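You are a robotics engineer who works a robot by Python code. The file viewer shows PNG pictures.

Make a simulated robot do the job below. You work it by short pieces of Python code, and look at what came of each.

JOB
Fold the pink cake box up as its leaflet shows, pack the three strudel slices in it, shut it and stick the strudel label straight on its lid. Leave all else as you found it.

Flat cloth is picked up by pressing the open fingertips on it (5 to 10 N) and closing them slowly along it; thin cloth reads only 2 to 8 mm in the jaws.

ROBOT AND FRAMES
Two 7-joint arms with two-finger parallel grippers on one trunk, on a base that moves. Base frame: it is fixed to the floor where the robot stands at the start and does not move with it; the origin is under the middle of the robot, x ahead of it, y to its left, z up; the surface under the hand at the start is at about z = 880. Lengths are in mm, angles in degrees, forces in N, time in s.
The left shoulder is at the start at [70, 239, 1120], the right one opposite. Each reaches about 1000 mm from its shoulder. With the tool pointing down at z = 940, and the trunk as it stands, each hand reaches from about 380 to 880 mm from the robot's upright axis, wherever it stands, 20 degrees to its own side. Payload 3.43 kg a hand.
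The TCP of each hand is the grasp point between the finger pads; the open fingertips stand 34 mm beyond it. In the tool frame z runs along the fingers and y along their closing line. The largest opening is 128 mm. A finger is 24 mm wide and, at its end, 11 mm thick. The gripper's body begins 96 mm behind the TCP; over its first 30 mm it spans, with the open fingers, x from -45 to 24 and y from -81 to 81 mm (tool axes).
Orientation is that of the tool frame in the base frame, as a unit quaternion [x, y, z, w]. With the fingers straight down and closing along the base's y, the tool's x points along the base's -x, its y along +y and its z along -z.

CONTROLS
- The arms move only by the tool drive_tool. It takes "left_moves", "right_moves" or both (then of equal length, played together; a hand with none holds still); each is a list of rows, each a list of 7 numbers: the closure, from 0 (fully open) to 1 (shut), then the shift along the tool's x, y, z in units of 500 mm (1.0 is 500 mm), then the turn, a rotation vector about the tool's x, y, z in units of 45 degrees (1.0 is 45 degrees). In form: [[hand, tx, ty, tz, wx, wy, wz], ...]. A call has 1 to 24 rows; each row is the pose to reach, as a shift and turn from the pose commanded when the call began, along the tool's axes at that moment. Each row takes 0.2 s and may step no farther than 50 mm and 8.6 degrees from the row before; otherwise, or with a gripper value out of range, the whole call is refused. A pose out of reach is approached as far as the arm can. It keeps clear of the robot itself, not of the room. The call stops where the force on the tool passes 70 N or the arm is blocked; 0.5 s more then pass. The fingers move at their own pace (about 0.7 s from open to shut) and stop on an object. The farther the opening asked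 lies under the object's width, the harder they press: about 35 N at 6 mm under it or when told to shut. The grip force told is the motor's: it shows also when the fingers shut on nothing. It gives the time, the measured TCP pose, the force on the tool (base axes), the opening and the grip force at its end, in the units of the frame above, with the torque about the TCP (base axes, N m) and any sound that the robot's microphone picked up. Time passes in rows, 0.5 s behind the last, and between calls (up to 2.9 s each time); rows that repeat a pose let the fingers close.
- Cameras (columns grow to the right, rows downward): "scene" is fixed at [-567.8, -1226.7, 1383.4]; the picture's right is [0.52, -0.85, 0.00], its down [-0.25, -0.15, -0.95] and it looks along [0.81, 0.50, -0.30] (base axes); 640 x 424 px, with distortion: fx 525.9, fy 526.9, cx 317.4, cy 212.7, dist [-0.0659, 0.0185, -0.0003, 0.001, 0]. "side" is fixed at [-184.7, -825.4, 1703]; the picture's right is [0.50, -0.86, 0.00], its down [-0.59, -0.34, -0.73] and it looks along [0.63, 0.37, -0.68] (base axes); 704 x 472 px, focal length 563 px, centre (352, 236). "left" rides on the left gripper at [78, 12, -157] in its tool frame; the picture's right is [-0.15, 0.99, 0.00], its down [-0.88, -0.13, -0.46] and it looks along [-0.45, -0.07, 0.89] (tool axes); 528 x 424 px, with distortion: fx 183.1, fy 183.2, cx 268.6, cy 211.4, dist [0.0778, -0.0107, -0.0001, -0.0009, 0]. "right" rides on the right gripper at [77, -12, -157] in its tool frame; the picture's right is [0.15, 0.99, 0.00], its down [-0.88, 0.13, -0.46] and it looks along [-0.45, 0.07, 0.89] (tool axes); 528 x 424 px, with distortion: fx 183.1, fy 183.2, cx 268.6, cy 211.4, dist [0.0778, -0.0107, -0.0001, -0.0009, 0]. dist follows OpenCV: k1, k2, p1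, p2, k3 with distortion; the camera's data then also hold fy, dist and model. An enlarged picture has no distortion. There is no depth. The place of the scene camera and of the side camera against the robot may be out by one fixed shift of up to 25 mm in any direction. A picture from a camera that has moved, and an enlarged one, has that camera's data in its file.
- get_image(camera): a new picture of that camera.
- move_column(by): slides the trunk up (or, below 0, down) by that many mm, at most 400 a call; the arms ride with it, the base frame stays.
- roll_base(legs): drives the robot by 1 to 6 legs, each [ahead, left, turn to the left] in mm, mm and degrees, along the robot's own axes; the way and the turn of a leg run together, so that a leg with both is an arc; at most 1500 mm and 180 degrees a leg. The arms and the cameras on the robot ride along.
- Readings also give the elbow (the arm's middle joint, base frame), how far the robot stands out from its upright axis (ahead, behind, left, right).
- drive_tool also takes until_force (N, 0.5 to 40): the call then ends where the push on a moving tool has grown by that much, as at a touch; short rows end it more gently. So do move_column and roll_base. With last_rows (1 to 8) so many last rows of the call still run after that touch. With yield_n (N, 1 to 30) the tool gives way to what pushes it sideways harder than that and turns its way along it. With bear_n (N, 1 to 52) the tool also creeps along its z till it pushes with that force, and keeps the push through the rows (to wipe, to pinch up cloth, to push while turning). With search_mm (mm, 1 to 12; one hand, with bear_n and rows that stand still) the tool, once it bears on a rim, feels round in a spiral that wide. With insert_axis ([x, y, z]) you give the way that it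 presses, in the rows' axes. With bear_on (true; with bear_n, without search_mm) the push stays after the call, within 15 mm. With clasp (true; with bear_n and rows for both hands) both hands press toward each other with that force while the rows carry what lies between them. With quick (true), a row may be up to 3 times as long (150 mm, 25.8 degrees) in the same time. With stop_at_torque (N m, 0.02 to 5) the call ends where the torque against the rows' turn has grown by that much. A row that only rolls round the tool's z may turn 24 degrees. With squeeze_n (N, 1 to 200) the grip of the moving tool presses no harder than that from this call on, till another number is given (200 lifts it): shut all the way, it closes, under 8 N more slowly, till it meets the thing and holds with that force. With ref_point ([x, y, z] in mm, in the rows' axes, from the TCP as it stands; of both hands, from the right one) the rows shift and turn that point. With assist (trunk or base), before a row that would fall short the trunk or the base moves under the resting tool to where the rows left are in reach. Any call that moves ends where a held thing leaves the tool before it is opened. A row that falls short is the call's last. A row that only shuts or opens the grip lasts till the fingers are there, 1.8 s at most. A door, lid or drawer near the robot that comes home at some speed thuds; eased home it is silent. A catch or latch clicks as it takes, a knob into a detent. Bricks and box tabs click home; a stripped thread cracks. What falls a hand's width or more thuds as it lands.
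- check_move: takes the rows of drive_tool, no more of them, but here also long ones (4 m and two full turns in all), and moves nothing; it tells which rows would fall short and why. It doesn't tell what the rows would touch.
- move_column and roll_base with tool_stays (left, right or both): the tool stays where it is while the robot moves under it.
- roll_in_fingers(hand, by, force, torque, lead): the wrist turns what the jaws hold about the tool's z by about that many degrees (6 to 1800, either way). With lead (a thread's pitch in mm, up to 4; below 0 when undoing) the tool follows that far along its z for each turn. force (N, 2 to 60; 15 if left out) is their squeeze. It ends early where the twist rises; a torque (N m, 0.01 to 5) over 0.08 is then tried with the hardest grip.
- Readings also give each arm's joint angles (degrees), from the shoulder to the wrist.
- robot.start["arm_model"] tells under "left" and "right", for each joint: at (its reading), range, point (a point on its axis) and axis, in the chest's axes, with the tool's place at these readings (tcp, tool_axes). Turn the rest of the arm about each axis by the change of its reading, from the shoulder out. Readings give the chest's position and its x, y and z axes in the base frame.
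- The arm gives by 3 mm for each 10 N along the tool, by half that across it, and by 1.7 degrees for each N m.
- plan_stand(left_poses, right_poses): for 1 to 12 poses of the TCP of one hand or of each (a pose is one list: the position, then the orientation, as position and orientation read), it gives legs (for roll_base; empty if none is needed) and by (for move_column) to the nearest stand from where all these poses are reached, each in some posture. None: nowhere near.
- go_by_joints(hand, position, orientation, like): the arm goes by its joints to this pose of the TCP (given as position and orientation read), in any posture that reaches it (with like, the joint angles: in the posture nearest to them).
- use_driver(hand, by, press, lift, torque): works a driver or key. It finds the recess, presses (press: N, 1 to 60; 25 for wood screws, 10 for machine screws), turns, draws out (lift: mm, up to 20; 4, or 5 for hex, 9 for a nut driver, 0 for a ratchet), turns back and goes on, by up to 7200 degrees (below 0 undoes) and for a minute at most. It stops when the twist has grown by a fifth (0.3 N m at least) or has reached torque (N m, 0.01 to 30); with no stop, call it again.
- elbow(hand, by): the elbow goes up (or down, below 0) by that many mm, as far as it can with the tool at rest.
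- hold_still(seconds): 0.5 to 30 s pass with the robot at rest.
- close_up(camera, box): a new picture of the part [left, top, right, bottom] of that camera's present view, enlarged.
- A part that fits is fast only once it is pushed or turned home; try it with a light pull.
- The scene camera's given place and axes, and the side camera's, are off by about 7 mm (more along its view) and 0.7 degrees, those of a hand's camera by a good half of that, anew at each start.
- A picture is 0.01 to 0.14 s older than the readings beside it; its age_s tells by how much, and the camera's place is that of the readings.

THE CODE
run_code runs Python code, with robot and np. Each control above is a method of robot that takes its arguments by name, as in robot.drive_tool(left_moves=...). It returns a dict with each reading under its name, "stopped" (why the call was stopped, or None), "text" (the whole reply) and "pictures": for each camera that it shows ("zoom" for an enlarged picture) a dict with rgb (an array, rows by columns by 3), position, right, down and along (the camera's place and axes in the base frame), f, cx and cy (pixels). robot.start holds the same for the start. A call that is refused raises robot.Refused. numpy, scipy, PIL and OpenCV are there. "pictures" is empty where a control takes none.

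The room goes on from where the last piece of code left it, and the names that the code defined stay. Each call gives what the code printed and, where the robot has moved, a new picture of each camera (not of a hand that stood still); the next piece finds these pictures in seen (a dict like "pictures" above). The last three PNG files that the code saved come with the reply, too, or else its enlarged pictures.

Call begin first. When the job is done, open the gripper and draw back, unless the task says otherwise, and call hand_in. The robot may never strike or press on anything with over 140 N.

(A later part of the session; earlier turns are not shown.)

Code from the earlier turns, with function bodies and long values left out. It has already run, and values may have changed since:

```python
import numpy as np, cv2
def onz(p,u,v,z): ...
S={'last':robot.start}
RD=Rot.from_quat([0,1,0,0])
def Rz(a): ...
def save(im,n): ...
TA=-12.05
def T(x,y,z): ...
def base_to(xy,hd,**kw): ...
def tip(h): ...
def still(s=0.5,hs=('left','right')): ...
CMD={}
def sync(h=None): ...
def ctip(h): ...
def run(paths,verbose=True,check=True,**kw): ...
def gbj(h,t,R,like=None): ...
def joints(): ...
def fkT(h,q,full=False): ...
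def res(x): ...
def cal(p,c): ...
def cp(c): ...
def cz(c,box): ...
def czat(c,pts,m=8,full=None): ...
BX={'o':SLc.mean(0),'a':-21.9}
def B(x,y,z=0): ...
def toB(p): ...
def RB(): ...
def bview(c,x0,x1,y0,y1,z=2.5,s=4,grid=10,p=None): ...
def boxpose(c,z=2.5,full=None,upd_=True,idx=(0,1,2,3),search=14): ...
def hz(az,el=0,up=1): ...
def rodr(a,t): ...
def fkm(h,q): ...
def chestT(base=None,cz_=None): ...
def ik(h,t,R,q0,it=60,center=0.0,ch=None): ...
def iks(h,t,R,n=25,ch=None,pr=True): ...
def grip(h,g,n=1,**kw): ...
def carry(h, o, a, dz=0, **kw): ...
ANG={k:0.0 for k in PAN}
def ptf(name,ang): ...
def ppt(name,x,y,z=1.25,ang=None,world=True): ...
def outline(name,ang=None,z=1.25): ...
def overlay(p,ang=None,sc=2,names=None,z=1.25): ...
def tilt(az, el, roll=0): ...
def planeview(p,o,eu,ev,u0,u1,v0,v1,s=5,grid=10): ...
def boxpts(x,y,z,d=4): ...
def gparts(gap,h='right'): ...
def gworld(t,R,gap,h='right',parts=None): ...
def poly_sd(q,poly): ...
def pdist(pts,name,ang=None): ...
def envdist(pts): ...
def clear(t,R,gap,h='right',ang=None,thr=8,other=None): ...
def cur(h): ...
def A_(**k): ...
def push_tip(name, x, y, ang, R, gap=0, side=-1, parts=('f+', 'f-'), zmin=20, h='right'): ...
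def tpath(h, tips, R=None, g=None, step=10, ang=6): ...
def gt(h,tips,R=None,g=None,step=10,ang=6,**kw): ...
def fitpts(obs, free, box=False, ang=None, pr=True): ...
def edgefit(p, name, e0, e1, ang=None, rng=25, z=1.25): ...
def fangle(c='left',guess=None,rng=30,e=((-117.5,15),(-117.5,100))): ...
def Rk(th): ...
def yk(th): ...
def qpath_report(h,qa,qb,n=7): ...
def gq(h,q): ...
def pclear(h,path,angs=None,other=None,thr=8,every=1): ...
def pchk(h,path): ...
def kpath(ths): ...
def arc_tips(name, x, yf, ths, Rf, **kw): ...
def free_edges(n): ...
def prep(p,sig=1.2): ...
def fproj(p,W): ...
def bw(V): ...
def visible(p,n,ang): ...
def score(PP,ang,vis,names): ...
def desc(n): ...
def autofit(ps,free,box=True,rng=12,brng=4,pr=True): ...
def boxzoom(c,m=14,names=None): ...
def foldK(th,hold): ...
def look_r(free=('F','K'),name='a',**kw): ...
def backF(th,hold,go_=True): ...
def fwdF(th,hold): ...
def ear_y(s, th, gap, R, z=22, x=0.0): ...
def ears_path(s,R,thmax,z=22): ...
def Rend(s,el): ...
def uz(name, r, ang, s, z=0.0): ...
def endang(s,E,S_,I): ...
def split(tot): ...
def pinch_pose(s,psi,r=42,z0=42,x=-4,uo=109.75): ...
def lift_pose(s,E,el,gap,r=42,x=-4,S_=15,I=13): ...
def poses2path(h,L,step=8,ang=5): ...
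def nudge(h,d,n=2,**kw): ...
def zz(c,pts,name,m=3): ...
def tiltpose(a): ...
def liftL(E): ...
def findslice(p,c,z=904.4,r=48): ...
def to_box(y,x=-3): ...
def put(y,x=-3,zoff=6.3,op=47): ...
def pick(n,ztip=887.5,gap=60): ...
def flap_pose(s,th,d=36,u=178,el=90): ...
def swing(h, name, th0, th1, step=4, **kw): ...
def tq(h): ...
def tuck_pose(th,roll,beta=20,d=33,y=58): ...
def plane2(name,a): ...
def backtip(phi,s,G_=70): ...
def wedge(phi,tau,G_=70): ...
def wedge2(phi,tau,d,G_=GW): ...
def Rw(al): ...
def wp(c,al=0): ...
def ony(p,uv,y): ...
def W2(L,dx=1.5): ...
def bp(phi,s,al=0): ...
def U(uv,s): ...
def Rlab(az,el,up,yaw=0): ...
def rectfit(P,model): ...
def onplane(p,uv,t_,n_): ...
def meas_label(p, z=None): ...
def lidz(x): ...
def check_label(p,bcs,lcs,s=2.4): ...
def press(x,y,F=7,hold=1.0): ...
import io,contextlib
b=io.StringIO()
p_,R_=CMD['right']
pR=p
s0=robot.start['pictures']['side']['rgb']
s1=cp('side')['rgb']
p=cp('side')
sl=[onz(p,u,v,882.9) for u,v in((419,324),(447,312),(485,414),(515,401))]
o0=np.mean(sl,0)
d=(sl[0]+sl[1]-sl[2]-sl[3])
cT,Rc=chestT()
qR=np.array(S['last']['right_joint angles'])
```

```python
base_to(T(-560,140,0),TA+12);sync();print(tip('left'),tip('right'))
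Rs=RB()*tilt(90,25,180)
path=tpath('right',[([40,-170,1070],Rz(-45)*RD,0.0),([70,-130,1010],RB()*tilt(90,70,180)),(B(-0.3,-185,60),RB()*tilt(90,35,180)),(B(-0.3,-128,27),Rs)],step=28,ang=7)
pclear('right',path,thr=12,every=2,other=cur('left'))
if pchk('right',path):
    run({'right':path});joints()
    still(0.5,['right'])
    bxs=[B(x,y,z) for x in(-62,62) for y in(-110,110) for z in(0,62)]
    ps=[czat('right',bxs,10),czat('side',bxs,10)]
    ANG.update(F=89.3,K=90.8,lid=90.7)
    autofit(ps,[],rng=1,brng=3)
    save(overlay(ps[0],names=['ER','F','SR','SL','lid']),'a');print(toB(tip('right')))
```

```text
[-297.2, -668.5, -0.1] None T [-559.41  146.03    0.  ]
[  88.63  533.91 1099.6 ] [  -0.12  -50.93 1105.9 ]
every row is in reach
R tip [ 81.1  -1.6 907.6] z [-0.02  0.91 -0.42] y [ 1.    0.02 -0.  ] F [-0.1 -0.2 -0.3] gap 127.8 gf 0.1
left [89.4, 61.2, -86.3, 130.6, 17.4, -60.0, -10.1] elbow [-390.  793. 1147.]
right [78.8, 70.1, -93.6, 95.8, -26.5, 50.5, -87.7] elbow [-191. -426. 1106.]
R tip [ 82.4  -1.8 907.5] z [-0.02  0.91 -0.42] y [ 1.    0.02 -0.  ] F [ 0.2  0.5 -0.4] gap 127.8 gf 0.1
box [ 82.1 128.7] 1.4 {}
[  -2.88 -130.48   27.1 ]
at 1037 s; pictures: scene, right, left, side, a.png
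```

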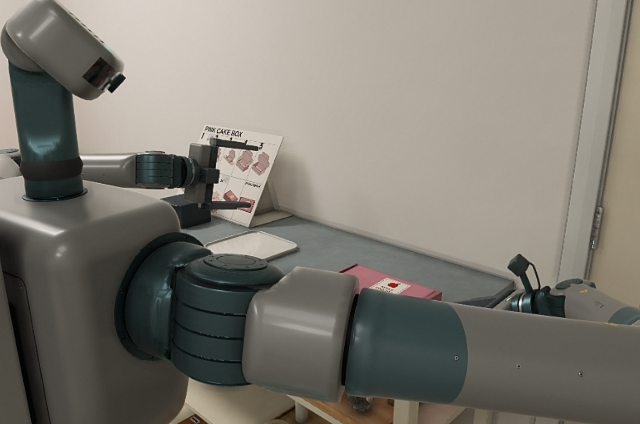

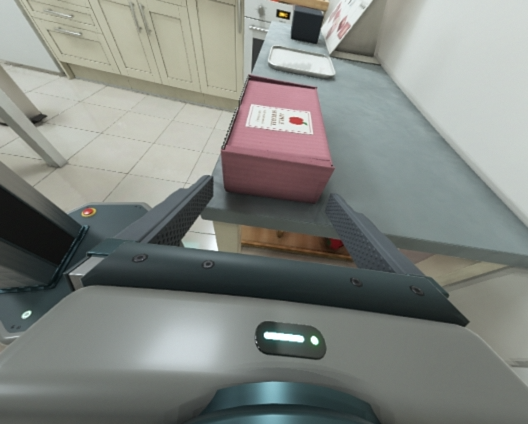

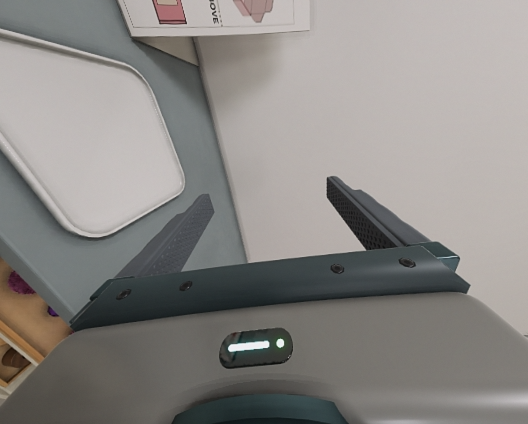

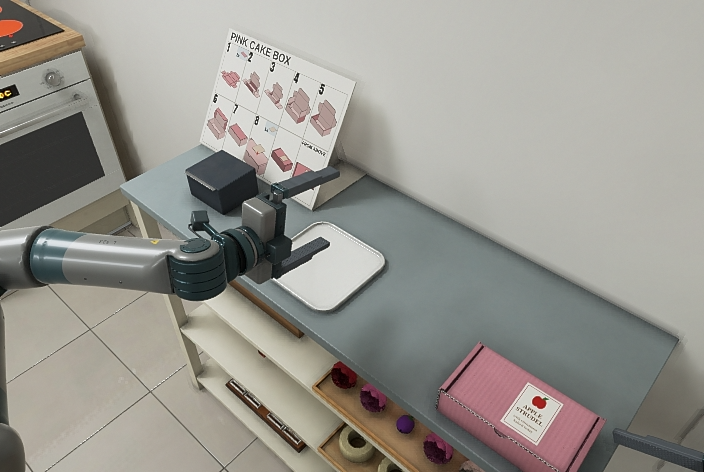

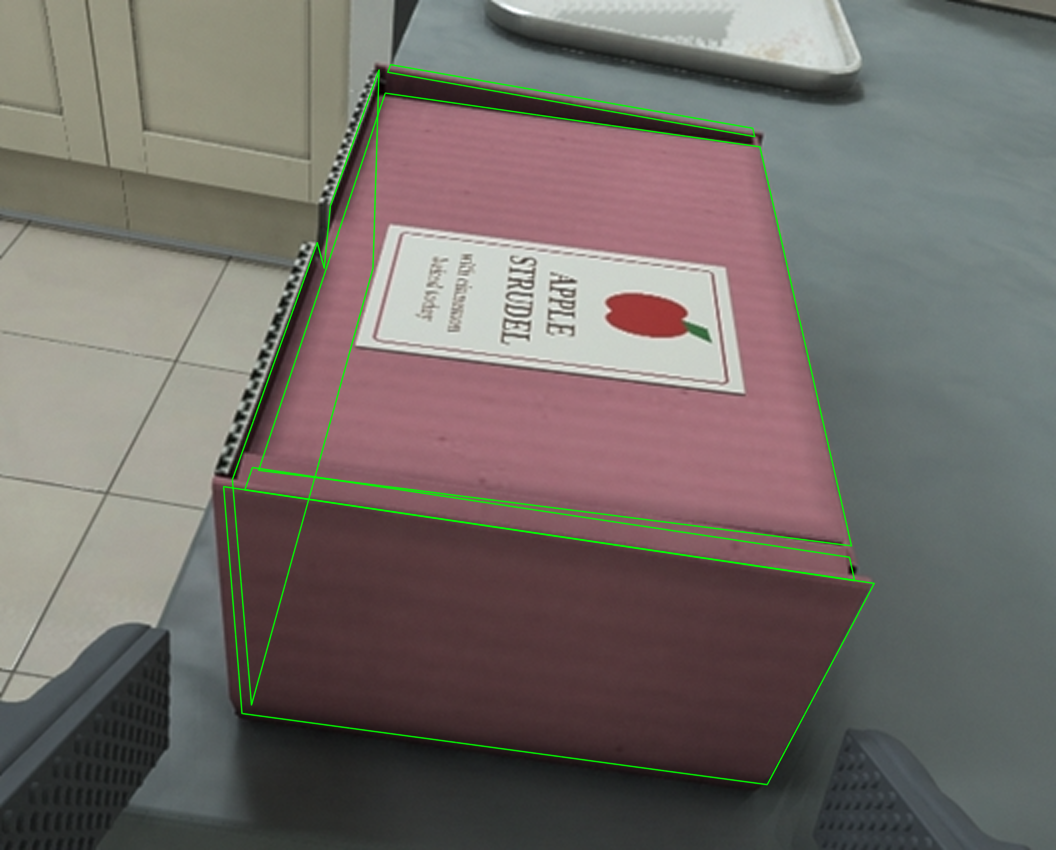

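```python
Rs=RB()*tilt(90,25,180)
gt('right',[(B(-0.9,-120,26),Rs)],step=3,verbose=False);e=toB(tip('right'))[0]+0.9;print(e)
r=gt('right',[B(-0.9-0.5*e,-80,21)],step=4,until_force=2.5)
print(toB(tip('right')))
if not r['stopped']:
    r=grip('right',1.0,1,squeeze_n=8)
    still(0.6,['right'])
    p,R=CMD['right'];pb=Rz(-BX['a']).apply(p-np.r_[BX['o'],0]);Rb=Rz(-BX['a'])*R
    o0_,a0=BX['o'].copy(),BX['a'];o1=np.array([130,250.]);a1=-10.;path=[]
    for t_ in (1-np.cos(np.pi*np.arange(1,25)/24))/2:
        aa=a0+(a1-a0)*t_;path.append((np.r_[o0_+(o1-o0_)*t_,0]+Rz(aa).apply(pb),Rz(aa)*Rb,1.0))
    r=run({'right':path},until_force=8)
    if not r['stopped']: BX['o'][:]=o1;BX['a']=a1
    still(0.6,['right']);joints()
```

```text
0.3260426836421523
R tip [ 83.   49.3 902.6] z [-0.02  0.91 -0.42] y [1.   0.02 0.  ] F [ 0.3 -0.1  0.1] gap 127.8 gf 0.1
[ -1.02 -79.34  22.22]
R tip [ 83.3  49.2 902.6] z [-0.02  0.91 -0.42] y [ 1.    0.02 -0.  ] F [-1.3 -0.2  0.5] gap 120.7 gf 6.1
R tip [ 83.4  49.2 902.6] z [-0.02  0.91 -0.42] y [ 1.    0.02 -0.  ] F [-1.5 -0.8 -0.1] gap 120.7 gf 6.2
R tip [115.2 170.6 901. ] z [ 0.15  0.9  -0.42] y [ 0.99 -0.17 -0.  ] F [ 0.  -1.1 -0.6] gap 120.7 gf 6.4
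R tip [115.2 170.9 900.9] z [ 0.15  0.9  -0.42] y [ 0.99 -0.17 -0.  ] F [ 1.4 -0.6  0.5] gap 120.7 gf 5.7
left [90.1, 61.2, -86.2, 130.6, 18.3, -60.2, -10.5] elbow [-387.  792. 1140.]
right [87.9, 54.2, -106.0, 104.1, -34.7, 18.0, -67.3] elbow [-109. -343. 1120.]
at 1049 s; pictures: scene, right, side
```

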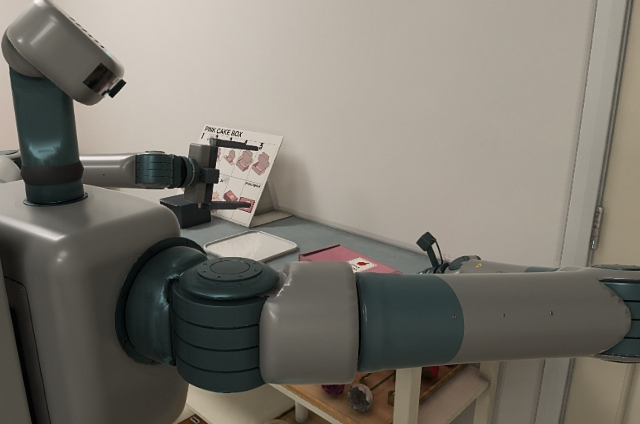

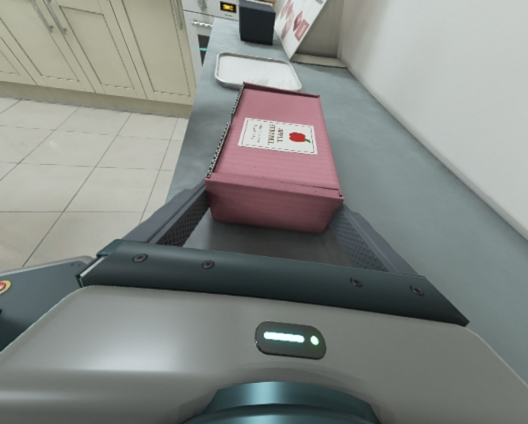

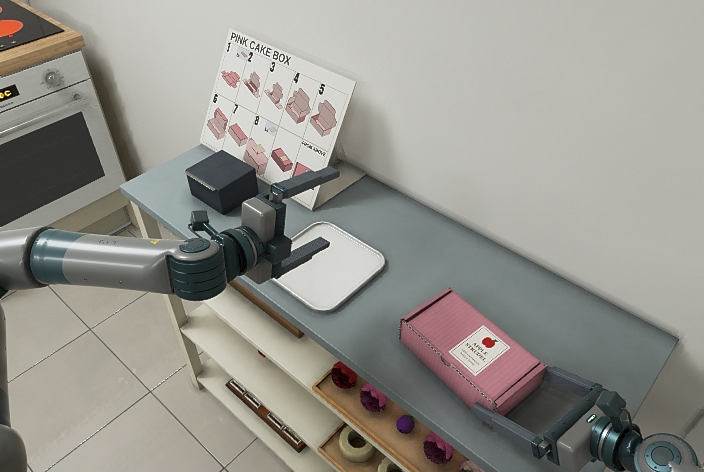

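```python
grip('right',0.0,3)
t=toB(ctip('right'))
r=gt('right',[B(t[0],-140,t[2]+8)],step=5,until_force=3)
assert not r['stopped']
path=tpath('right',[(B(0,-230,90),RB()*tilt(90,40,180)),([60,-110,1060],RB()*tilt(95,70,180))],step=25,ang=6)
pclear('right',path,thr=12,every=2)
if pchk('right',path): run({'right':path})
base_to(T(-760,60,0),TA+12);sync()
still(12)
bxs=[B(x,y,z) for x in(-62,62) for y in(-110,110) for z in(0,62)]
p=czat('side',bxs,8);save(cv2.resize(p['rgb'],None,fx=1.7,fy=1.7,interpolation=cv2.INTER_CUBIC),'b')
p=czat('scene',bxs,10);save(cv2.resize(p['rgb'],None,fx=1.7,fy=1.7,interpolation=cv2.INTER_CUBIC),'c')
```

```text
R tip [115.  172.5 902.7] z [ 0.16  0.89 -0.42] y [ 0.98 -0.18 -0.  ] F [-0.3  0.5  0.8] gap 127.7 gf 0.0
R tip [103.8 112.5 910.7] z [ 0.16  0.89 -0.42] y [ 0.98 -0.18 -0.  ] F [ 0.3  0.1 -0.7] gap 127.7 gf 0.0
every row is in reach
R tip [  59.9 -110.2 1061.3] z [ 0.03  0.34 -0.94] y [ 1.   -0.09  0.  ] F [-0.2  0.2  0.5] gap 127.7 gf 0.0
[-516.8, -712.5, -0.2] None T [-764.99   57.16    0.  ]
L tip [-112.1  444.9 1099.9] z [ 0.98  0.02 -0.21] y [0.21 0.   0.98] F [ 0.2 -0.8  0.6] gap 127.8 gf 0.0
R tip [-141.6 -196.7 1059.8] z [ 0.03  0.34 -0.94] y [ 1.   -0.09  0.  ] F [0.6 0.3 0.5] gap 127.7 gf 0.0
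at 1071 s; pictures: scene, right, left, side, b.png, c.png
```

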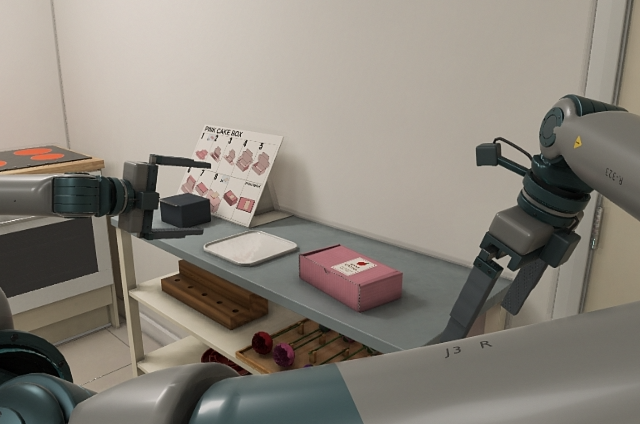

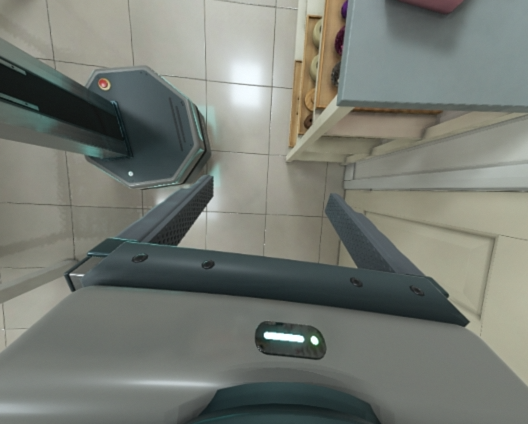

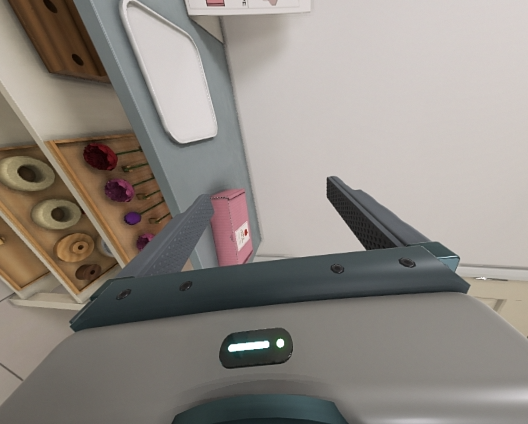

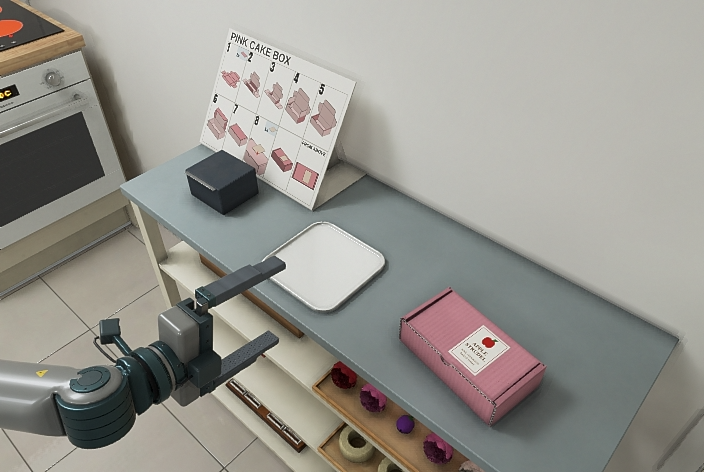

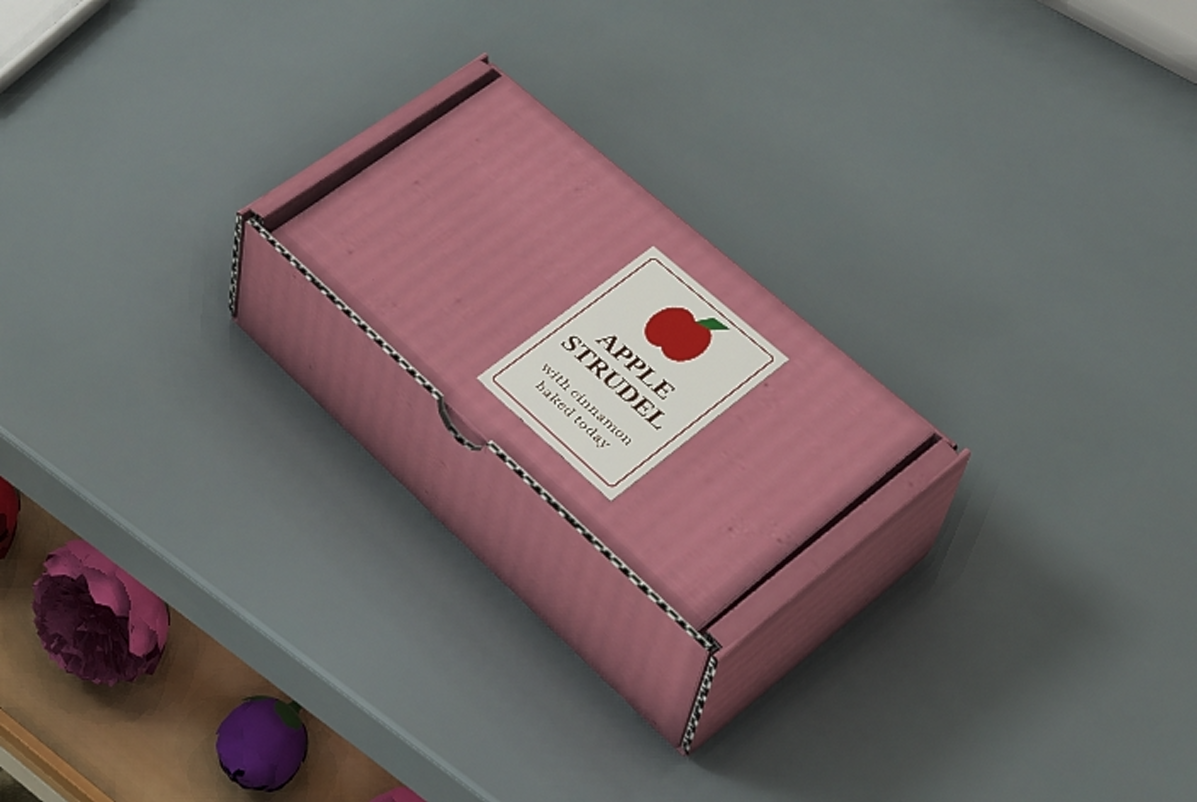

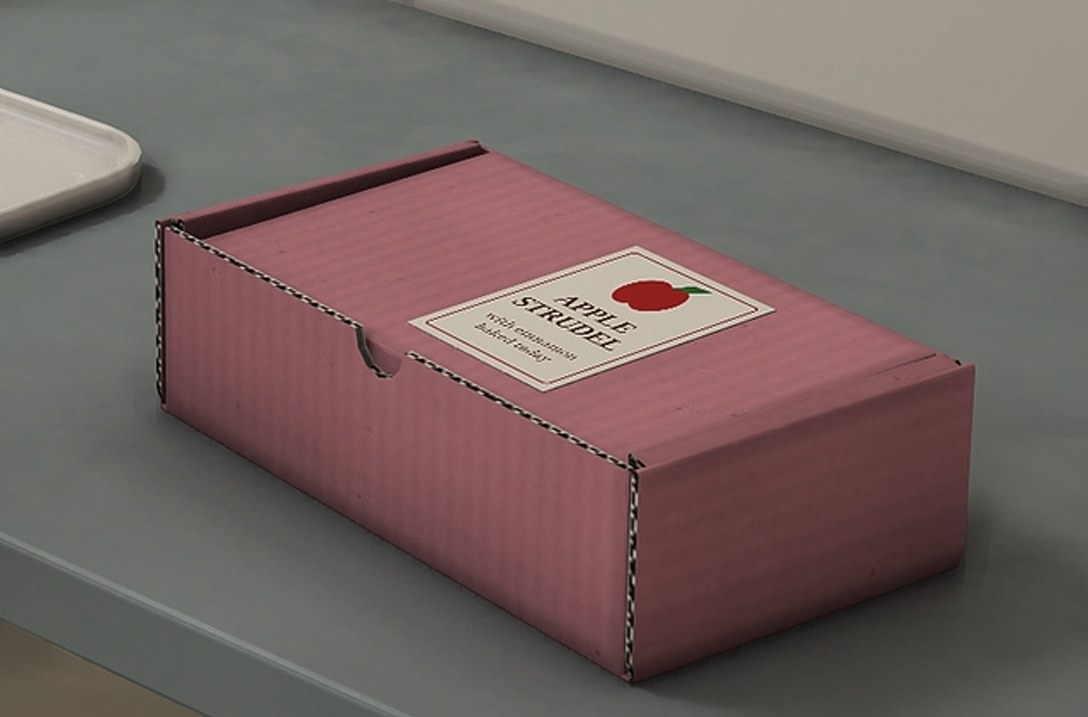

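Request:
hand_in()

```text
Handed in.
```

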